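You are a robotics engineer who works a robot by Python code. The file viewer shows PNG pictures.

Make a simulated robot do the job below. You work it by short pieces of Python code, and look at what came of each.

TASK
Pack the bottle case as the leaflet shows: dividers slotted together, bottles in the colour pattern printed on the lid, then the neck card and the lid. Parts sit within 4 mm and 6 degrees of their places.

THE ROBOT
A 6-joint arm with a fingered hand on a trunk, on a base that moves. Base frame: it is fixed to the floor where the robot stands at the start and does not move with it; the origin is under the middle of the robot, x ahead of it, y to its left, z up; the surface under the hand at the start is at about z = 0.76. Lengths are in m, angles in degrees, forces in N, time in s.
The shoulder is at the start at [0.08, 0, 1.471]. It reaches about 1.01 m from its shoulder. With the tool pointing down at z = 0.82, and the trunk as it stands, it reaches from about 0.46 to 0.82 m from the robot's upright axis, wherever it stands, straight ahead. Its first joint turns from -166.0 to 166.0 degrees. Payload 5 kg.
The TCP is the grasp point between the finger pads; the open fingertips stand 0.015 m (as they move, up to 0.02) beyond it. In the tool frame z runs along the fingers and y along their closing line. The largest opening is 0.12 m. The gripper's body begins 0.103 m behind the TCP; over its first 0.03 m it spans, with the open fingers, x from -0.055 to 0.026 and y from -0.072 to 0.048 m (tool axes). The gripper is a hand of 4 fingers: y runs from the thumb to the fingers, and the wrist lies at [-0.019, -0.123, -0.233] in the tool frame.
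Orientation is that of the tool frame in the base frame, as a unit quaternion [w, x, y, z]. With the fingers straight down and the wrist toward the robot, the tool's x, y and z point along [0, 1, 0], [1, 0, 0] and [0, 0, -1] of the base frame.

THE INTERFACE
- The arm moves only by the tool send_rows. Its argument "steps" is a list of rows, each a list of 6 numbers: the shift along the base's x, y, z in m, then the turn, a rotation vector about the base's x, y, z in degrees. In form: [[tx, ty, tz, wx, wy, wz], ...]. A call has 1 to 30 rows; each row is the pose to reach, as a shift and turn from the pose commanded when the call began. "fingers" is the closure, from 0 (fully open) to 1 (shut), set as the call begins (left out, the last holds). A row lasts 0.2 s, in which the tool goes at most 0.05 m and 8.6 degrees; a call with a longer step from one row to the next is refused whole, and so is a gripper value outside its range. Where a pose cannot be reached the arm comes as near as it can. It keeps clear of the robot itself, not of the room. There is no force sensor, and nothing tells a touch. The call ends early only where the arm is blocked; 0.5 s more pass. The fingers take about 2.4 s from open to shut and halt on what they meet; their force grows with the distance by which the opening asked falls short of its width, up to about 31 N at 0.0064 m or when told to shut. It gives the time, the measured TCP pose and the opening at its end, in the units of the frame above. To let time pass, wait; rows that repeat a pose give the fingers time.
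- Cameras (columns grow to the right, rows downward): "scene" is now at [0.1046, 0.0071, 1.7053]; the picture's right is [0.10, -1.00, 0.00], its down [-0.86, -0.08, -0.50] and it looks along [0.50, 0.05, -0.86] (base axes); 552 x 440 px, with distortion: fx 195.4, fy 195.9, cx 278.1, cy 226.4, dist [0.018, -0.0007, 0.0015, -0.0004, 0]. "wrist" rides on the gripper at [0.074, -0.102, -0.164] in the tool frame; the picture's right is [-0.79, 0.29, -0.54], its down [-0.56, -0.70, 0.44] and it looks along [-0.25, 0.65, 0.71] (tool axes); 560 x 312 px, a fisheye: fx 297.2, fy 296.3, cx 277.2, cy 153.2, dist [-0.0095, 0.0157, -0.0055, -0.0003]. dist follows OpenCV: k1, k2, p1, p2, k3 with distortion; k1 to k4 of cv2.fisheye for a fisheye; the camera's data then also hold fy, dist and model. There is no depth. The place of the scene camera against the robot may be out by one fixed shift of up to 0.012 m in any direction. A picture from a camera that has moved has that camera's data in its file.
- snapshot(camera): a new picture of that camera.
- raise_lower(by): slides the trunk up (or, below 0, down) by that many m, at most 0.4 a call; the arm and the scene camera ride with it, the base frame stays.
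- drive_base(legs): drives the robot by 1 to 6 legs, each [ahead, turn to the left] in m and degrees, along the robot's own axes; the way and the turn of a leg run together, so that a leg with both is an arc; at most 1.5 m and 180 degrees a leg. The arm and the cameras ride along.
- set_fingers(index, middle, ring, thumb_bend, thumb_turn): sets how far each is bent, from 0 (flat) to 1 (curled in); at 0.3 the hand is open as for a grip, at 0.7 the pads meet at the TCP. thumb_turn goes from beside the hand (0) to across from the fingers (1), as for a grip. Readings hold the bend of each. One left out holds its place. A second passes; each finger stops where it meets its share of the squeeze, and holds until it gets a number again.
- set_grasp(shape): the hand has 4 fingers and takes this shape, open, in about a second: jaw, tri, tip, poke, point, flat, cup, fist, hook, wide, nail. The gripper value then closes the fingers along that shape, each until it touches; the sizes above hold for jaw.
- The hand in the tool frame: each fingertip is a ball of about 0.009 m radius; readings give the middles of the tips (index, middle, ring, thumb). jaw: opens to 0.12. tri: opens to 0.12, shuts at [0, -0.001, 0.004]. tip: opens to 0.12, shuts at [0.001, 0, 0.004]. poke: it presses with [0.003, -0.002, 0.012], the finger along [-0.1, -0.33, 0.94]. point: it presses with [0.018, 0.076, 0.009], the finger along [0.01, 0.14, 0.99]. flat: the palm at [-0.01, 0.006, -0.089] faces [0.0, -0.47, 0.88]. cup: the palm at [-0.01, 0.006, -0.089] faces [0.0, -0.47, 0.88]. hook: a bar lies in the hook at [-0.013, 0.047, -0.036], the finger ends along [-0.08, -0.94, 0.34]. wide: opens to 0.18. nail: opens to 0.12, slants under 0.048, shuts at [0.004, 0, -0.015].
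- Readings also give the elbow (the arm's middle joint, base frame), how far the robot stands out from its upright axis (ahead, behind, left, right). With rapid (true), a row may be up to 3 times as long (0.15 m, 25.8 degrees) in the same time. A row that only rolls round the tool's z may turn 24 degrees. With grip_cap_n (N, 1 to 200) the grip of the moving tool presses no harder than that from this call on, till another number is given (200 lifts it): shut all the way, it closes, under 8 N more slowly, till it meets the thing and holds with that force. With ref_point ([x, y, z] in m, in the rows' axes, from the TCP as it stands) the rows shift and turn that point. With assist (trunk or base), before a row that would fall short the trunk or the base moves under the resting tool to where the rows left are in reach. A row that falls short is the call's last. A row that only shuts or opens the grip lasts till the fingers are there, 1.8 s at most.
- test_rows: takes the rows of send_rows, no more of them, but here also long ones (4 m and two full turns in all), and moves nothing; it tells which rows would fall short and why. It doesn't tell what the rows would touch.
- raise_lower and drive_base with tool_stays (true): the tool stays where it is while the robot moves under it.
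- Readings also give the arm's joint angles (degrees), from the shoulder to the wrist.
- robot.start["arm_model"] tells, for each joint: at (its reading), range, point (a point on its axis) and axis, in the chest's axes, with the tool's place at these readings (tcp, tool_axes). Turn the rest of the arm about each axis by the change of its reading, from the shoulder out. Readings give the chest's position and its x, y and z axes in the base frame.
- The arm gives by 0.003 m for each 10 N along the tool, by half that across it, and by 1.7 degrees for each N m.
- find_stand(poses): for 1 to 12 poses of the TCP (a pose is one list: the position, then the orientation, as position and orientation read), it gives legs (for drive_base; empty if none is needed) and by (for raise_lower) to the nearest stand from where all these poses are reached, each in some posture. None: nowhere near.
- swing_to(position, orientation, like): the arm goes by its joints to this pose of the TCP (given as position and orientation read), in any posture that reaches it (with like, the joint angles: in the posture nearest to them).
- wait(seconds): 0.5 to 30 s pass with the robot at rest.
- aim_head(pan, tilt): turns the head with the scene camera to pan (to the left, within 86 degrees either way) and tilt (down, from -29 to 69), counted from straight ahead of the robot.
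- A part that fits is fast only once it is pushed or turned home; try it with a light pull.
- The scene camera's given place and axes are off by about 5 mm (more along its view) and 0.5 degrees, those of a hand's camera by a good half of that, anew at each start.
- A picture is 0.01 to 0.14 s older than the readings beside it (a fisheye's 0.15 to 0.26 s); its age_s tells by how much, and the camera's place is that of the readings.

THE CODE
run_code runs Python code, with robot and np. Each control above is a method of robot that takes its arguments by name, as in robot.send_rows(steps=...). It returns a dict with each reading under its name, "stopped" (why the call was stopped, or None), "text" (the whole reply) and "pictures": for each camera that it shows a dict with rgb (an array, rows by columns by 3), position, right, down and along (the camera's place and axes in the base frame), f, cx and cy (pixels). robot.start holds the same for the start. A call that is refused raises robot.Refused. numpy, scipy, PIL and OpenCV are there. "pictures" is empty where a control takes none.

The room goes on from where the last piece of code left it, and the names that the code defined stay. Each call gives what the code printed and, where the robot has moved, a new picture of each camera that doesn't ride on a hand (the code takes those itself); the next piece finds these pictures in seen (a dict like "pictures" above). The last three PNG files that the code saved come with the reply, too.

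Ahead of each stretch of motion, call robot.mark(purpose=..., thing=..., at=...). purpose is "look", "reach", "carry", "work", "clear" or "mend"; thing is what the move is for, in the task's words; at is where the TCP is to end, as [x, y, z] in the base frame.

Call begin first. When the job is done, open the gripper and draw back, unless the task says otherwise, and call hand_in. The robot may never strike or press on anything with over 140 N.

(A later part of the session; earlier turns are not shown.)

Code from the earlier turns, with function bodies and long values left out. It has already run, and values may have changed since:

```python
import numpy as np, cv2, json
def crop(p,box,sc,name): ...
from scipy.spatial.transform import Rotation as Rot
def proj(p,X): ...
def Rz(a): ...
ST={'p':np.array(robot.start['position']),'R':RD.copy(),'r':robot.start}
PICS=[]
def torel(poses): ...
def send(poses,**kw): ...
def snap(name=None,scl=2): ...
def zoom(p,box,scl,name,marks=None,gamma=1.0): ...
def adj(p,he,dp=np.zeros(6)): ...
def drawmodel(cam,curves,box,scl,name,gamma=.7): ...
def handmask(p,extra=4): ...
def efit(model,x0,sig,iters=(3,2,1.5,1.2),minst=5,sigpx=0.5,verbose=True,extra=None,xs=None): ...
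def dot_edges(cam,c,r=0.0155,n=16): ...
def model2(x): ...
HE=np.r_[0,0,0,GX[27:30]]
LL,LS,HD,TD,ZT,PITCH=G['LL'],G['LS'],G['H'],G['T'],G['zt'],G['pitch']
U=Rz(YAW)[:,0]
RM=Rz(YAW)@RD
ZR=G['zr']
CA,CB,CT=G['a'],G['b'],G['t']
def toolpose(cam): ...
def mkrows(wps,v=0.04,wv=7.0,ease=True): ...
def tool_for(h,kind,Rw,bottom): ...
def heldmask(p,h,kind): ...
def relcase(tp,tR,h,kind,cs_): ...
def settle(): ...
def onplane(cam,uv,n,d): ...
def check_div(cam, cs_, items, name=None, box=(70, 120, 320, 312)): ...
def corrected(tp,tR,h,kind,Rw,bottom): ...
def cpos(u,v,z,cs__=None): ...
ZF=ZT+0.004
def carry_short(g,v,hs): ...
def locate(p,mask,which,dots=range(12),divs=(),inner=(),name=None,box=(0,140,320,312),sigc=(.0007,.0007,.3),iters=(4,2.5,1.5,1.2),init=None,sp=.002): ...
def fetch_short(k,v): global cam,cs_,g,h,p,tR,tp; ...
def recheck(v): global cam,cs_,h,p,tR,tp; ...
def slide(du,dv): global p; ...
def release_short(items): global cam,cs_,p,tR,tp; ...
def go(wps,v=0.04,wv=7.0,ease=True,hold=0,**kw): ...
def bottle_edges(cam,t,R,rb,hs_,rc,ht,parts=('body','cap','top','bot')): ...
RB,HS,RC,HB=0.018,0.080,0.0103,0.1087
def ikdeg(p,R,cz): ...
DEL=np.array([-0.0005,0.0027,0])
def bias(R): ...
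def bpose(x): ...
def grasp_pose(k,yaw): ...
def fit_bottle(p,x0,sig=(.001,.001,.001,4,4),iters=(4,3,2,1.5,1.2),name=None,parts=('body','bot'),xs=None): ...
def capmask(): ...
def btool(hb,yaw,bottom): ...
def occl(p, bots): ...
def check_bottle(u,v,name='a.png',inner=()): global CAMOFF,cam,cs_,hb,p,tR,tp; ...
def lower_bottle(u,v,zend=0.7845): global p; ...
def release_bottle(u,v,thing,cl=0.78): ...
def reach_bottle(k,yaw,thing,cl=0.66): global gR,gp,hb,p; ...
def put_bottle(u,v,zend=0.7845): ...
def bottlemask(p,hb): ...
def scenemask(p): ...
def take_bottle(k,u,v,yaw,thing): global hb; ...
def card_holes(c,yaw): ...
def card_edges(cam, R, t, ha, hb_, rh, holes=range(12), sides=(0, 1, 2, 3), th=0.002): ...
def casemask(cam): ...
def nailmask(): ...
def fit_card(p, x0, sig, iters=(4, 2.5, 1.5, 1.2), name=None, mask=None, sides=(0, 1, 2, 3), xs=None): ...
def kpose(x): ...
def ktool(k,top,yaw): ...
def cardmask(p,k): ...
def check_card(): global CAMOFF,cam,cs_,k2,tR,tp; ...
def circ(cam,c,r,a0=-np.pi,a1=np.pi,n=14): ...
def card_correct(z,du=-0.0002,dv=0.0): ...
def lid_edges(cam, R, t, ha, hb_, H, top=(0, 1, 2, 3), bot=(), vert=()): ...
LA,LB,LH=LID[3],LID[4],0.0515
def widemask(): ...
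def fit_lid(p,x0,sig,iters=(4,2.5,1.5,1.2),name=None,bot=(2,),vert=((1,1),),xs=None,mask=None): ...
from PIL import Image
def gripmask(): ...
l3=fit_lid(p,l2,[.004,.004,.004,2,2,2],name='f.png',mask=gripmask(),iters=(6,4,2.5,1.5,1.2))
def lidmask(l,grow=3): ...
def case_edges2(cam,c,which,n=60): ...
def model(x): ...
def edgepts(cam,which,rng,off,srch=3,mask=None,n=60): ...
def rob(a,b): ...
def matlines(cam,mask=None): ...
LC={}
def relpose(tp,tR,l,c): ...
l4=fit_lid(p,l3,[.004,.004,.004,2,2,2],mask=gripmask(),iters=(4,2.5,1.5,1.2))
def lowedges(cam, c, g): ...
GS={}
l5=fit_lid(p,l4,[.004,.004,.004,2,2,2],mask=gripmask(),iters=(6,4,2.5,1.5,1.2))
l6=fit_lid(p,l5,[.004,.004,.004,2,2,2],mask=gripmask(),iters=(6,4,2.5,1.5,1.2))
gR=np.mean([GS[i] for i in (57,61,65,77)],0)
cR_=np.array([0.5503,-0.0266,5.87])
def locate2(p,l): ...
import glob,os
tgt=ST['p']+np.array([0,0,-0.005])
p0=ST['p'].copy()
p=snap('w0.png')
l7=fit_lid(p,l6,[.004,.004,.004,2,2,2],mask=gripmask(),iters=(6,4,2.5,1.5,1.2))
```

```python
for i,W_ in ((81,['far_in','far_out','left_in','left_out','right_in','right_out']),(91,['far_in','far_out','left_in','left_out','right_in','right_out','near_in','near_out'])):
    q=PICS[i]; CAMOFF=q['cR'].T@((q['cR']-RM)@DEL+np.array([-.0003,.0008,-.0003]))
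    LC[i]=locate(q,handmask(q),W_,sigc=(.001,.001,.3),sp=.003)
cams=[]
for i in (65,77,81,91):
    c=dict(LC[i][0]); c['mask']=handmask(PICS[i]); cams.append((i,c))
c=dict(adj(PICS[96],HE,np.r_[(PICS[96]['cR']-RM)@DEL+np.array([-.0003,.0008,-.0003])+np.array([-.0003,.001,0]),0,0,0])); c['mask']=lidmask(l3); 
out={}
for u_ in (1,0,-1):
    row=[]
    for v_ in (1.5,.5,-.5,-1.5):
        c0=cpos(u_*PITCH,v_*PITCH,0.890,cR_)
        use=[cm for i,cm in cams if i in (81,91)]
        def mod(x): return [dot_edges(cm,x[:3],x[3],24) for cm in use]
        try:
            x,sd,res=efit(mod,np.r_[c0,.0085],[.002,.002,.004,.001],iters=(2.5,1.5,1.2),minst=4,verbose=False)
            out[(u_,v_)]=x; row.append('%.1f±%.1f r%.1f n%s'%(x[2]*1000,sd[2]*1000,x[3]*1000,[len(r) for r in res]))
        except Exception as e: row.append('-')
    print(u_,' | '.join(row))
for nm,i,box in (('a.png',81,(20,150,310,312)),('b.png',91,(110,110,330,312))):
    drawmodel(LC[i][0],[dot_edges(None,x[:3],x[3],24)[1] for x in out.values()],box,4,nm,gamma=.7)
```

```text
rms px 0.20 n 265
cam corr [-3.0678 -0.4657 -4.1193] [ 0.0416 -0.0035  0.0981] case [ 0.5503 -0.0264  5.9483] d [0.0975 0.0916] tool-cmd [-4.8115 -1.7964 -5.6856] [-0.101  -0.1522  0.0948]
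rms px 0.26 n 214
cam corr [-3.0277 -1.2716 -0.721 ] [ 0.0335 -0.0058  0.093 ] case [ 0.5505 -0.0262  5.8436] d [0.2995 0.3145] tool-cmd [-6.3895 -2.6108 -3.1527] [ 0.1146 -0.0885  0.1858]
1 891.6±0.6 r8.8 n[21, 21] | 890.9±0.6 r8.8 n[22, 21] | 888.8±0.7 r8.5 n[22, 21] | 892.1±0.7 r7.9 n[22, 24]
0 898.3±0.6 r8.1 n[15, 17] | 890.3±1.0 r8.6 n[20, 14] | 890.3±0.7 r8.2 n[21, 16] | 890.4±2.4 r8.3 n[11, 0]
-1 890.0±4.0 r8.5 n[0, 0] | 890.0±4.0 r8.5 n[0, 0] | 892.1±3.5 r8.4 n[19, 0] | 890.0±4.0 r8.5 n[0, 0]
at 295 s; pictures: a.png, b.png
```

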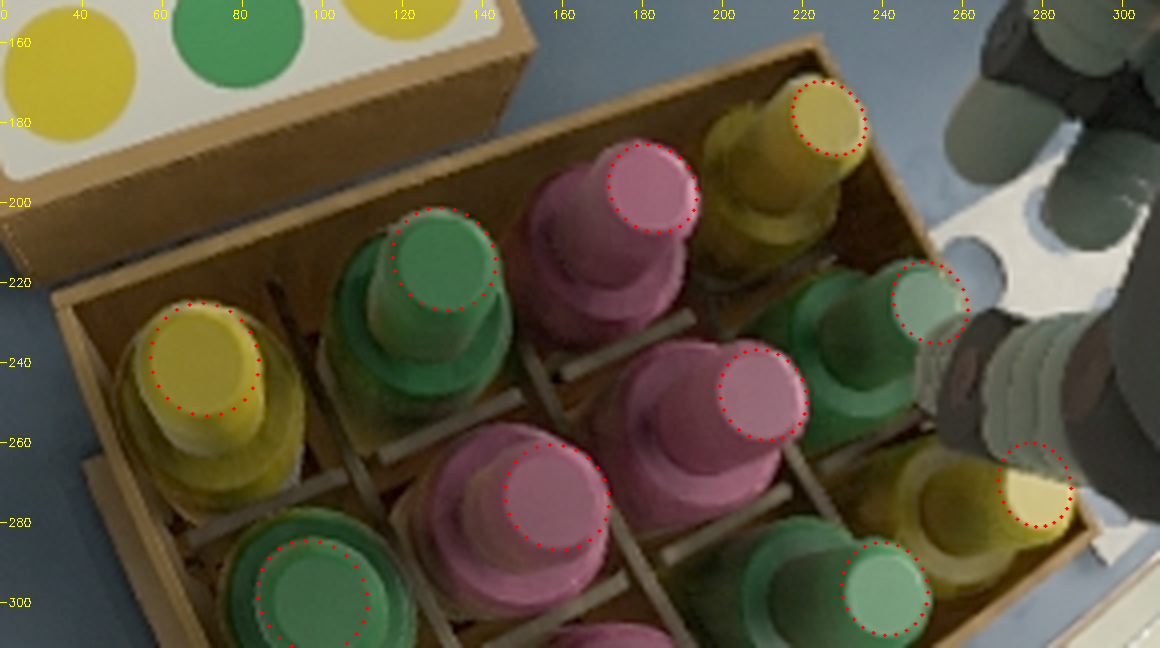

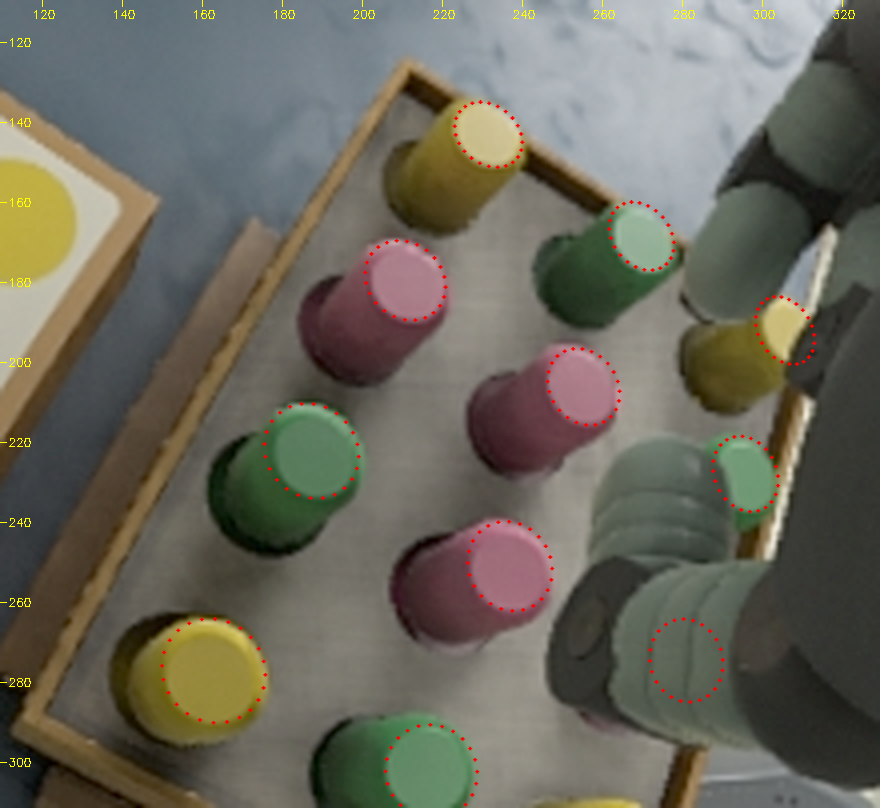

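```python
use=[cm for i,cm in cams if i in (77,81,91)]
for key in [(0,1.5),(1,1.5),(-1,1.5),(0,.5)]:
    c0=cpos(key[0]*PITCH,key[1]*PITCH,0.8915,cR_)
    def mod(x): return [dot_edges(cm,x[:3],x[3],32) for cm in use]
    for z0 in (0.8915,0.895):
        x,sd,res=efit(mod,np.r_[c0[:2],z0,.0082],[.002,.002,.004,.0005],iters=(2.5,1.5,1.2),minst=3,verbose=False)
        print(key,np.round(Rz(5.87).T@(x[:3]-c0)*1000,1),'z %.1f r %.1f'%(x[2]*1000,x[3]*1000),[(len(r),round(float(np.sqrt(np.mean(r**2))),2) if len(r) else 0) for r in res])
    if key==(0,1.5): xg=x.copy(); cg=c0.copy()
for nm,cm in zip(('a.png','b.png','c.png'),use):
    uv=proj(cm,cg)[0]; box=(int(uv[0]-35),int(min(uv[1]-30,312-60)),int(uv[0]+35),int(min(uv[1]+30,312)))
    drawmodel(cm,[dot_edges(None,xg[:3],xg[3],24)[1]],box,9,nm,gamma=.6)
```

```text
(0, 1.5) [-0.5 -0.5  0.2] z 891.7 r 7.8 [(32, 0.45), (19, 0.62), (23, 0.41)]
(0, 1.5) [-0.5 -0.5  0.2] z 891.7 r 7.8 [(32, 0.49), (19, 0.63), (23, 0.4)]
(1, 1.5) [-1.3  0.5 -0.6] z 890.9 r 8.8 [(27, 0.7), (30, 0.71), (29, 0.63)]
(1, 1.5) [-1.4  0.7  0.3] z 891.8 r 8.7 [(26, 0.6), (27, 0.63), (29, 0.55)]
(-1, 1.5) [0.2 0.1 0.6] z 892.1 r 8.3 [(27, 0.62), (0, 0), (0, 0)]
(-1, 1.5) [-0.3 -0.7  2. ] z 893.5 r 8.0 [(29, 0.68), (0, 0), (0, 0)]
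(0, 0.5) [-0.7 -0.9 -1.2] z 890.3 r 8.6 [(32, 0.46), (28, 0.52), (20, 0.64)]
(0, 0.5) [-0.8 -0.8 -0.9] z 890.6 r 8.5 [(31, 0.39), (27, 0.51), (19, 0.61)]
at 295 s; pictures: a.png, b.png, c.png
```

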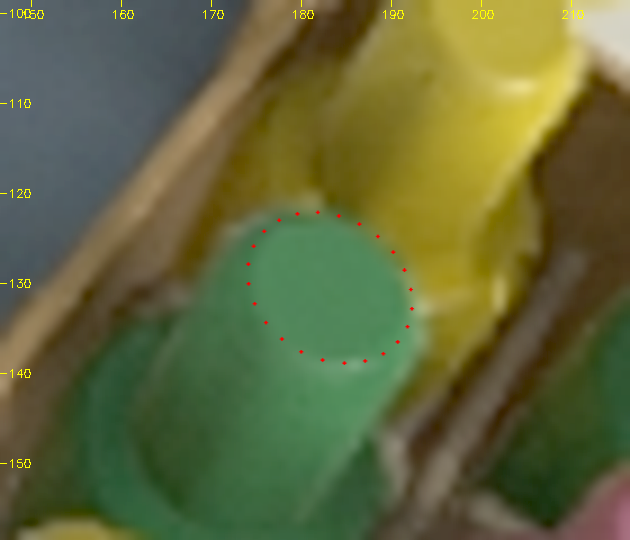

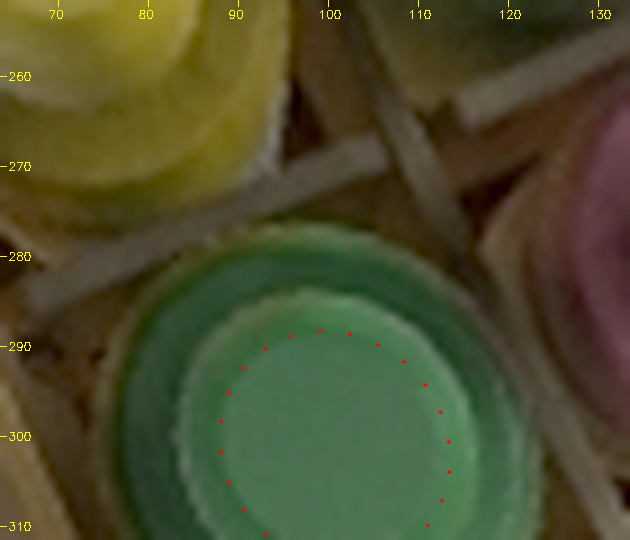

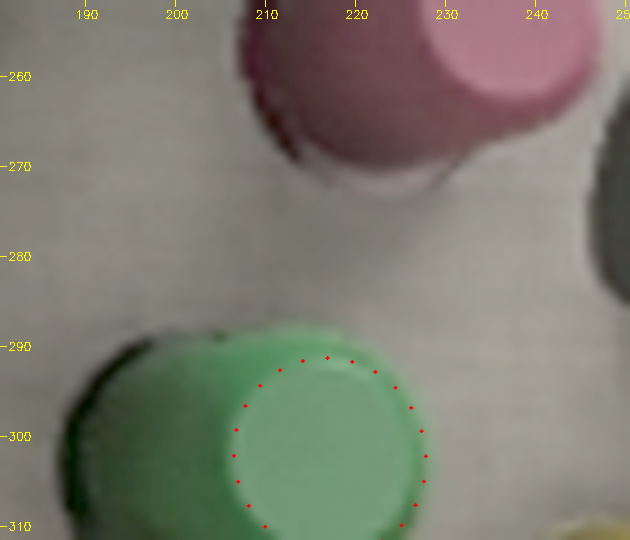

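```python
p0=ST['p'].copy(); R0=ST['R'].copy()
end=p0+np.array([0,0,0.14])-0.04*U
robot.mark(purpose='clear',thing='lid',at=[round(float(v),4) for v in end])
send([(p0+np.array([0,0,d]),R0) for d in (0.004,0.007)])
p1=ST['p'].copy()
rows=[(p1,R0)]*3+mkrows([(p1+np.array([0,0,0.05]),None),(end,None)],0.03,7.0,True)
print(robot.test_rows(steps=torel(rows))['text'])
send(rows,fingers=0.0)
settle()
print(ST['r']['text'])
p=snap('w0.png')
s=robot.snapshot(camera='scene')['pictures']['scene']
Image.fromarray(s['rgb']).crop((180,130,500,280)).resize((1280,600),Image.LANCZOS).save('s0.png')
```

```text
t 295.5 p [ 0.5551 -0.025   0.8799] err mm [-3.1 -2.6  0.3] deg [-0.04  0.63  0.16] open 0.1329 stopped None
every row is in reach
fingertips at the last pose, as now bent (base frame): [[0.592, -0.012, 1.012], [0.593, -0.034, 1.009], [0.596, -0.056, 1.014], [0.442, -0.036, 1.012]]
t 299.4 p [ 0.5171 -0.0267  1.0104] err mm [-1.4 -0.2 -2.2] deg [-0.07 -0.26 -0.17] open 0.1794 stopped None
t: 299.9
position: [0.5171, -0.0268, 1.0102]
orientation: [-0.005, 0.669, 0.743, 0.008]
opening: 0.1794
shape: wide
bend: [0.14, 0.16, 0.12, 0.0, 1.0]
fingertips: [[0.0084, 0.0991, -0.02], [-0.0145, 0.0989, -0.0177], [-0.0363, 0.1001, -0.0235], [0.0, -0.1002, -0.0201]]
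joint angles: [11.4, 6.1, 0.0, 135.6, 11.6, -105.7, -10.3]
elbow: [0.158, -0.0158, 0.9991]
trunk travel left (down, up): [-0.68, 0.16]
robot x, y, heading: [0.0015, 0.0048, 0.1]
stands out: [0.636, 0.296, 0.338, 0.338]
chest position: [0.0004, -0.0009, 1.4006]
chest axes: [[1.0, 0.0, 0.0], [0.0, 1.0, 0.0], [0.0, 0.0, 1.0]]
head pan, tilt: [5.5, 59.7]
pic 101
at 300 s; pictures: scene, w0.png, s0.png
```

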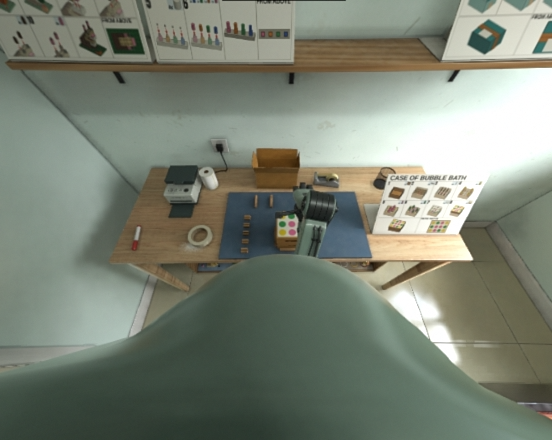

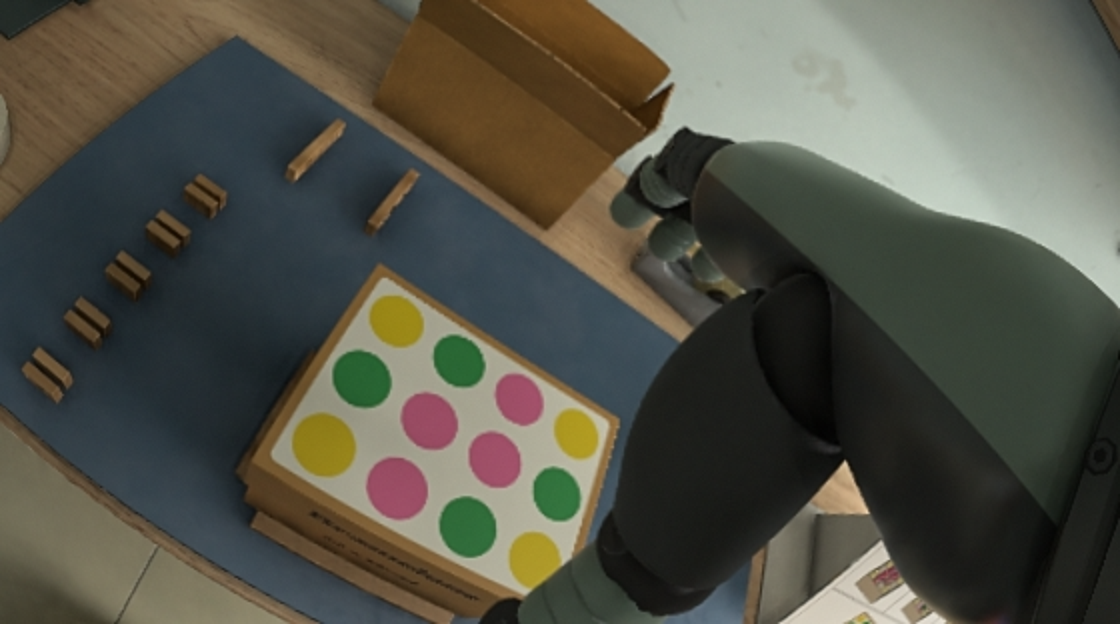

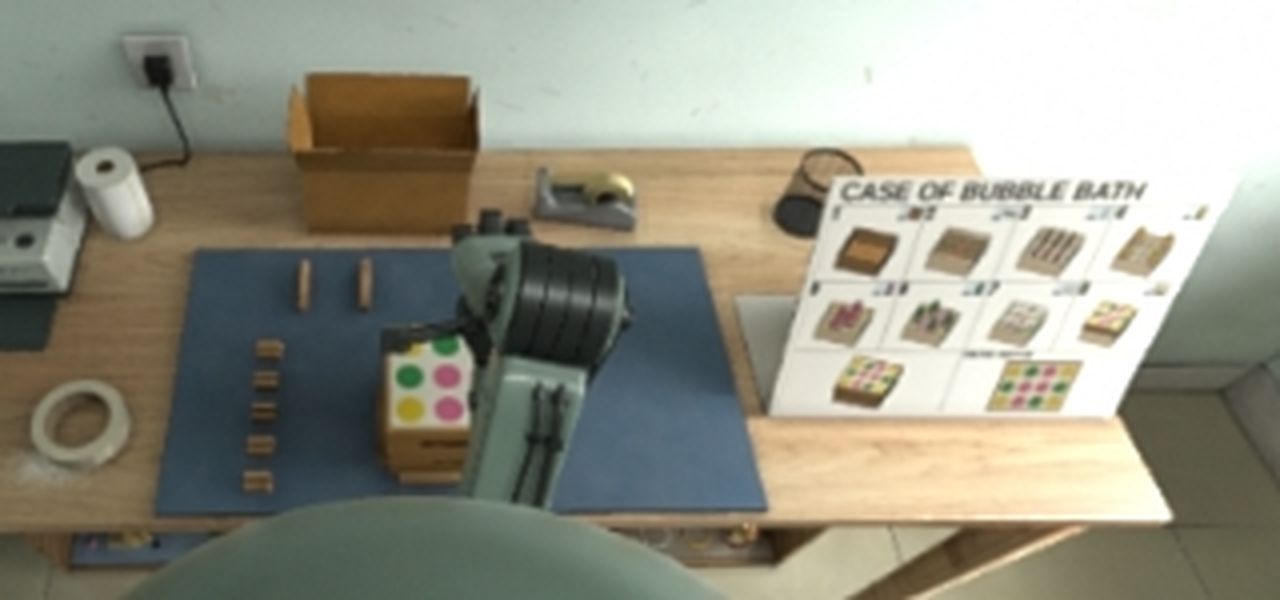

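```python
off=(p['cR']-RM)@DEL+np.array([-.0003,.0008,-.0003])
cam1=adj(p,HE,np.r_[off,0,0,0]); tp,tR=toolpose(cam1)
top=cpos(0,0,0.8955,cR_); Rl=tR.T@Rz(5.87+90); t=tR.T@(top-tp)
e=Rot.from_matrix(np.diag([1,-1,-1.])@Rl).as_euler('zxy',degrees=True)
l8=fit_lid(p,np.r_[t,e],[.004,.004,.004,2,2,2],name='f.png',mask=widemask(),iters=(4,2.5,1.5,1.2))
locate2(p,l8)
```

```text
rms px 0.18 n 228
lid in tool mm [ -6.1074  34.3366 114.2256] deg [-0.0754  0.0843  0.8177] sd [0.0773 0.1361 0.2835] [0.0746 0.1719 0.1674]
rms px 0.12 n 146
corr [ 0.06 -0.27 -2.13] [-0.05 -0.02 -0.05] sd z 0.77
lid bottom centre u,v,z mm [  1.52  -0.59 841.67] rot deg (u,v,z) [ 0.16 -0.11  0.  ]
top z 0.8932
at 300 s; pictures: f.png
```

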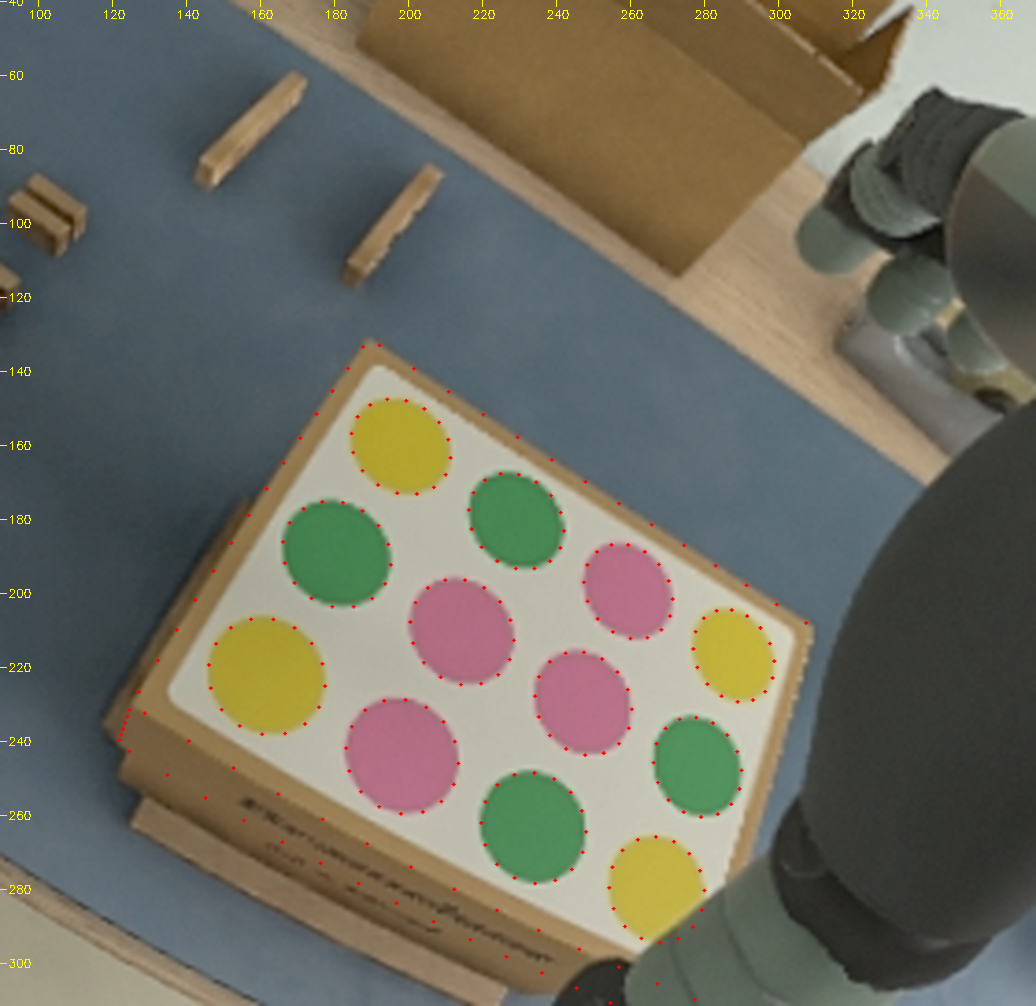

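Request:
hand_in()

```text
Handed in.
```

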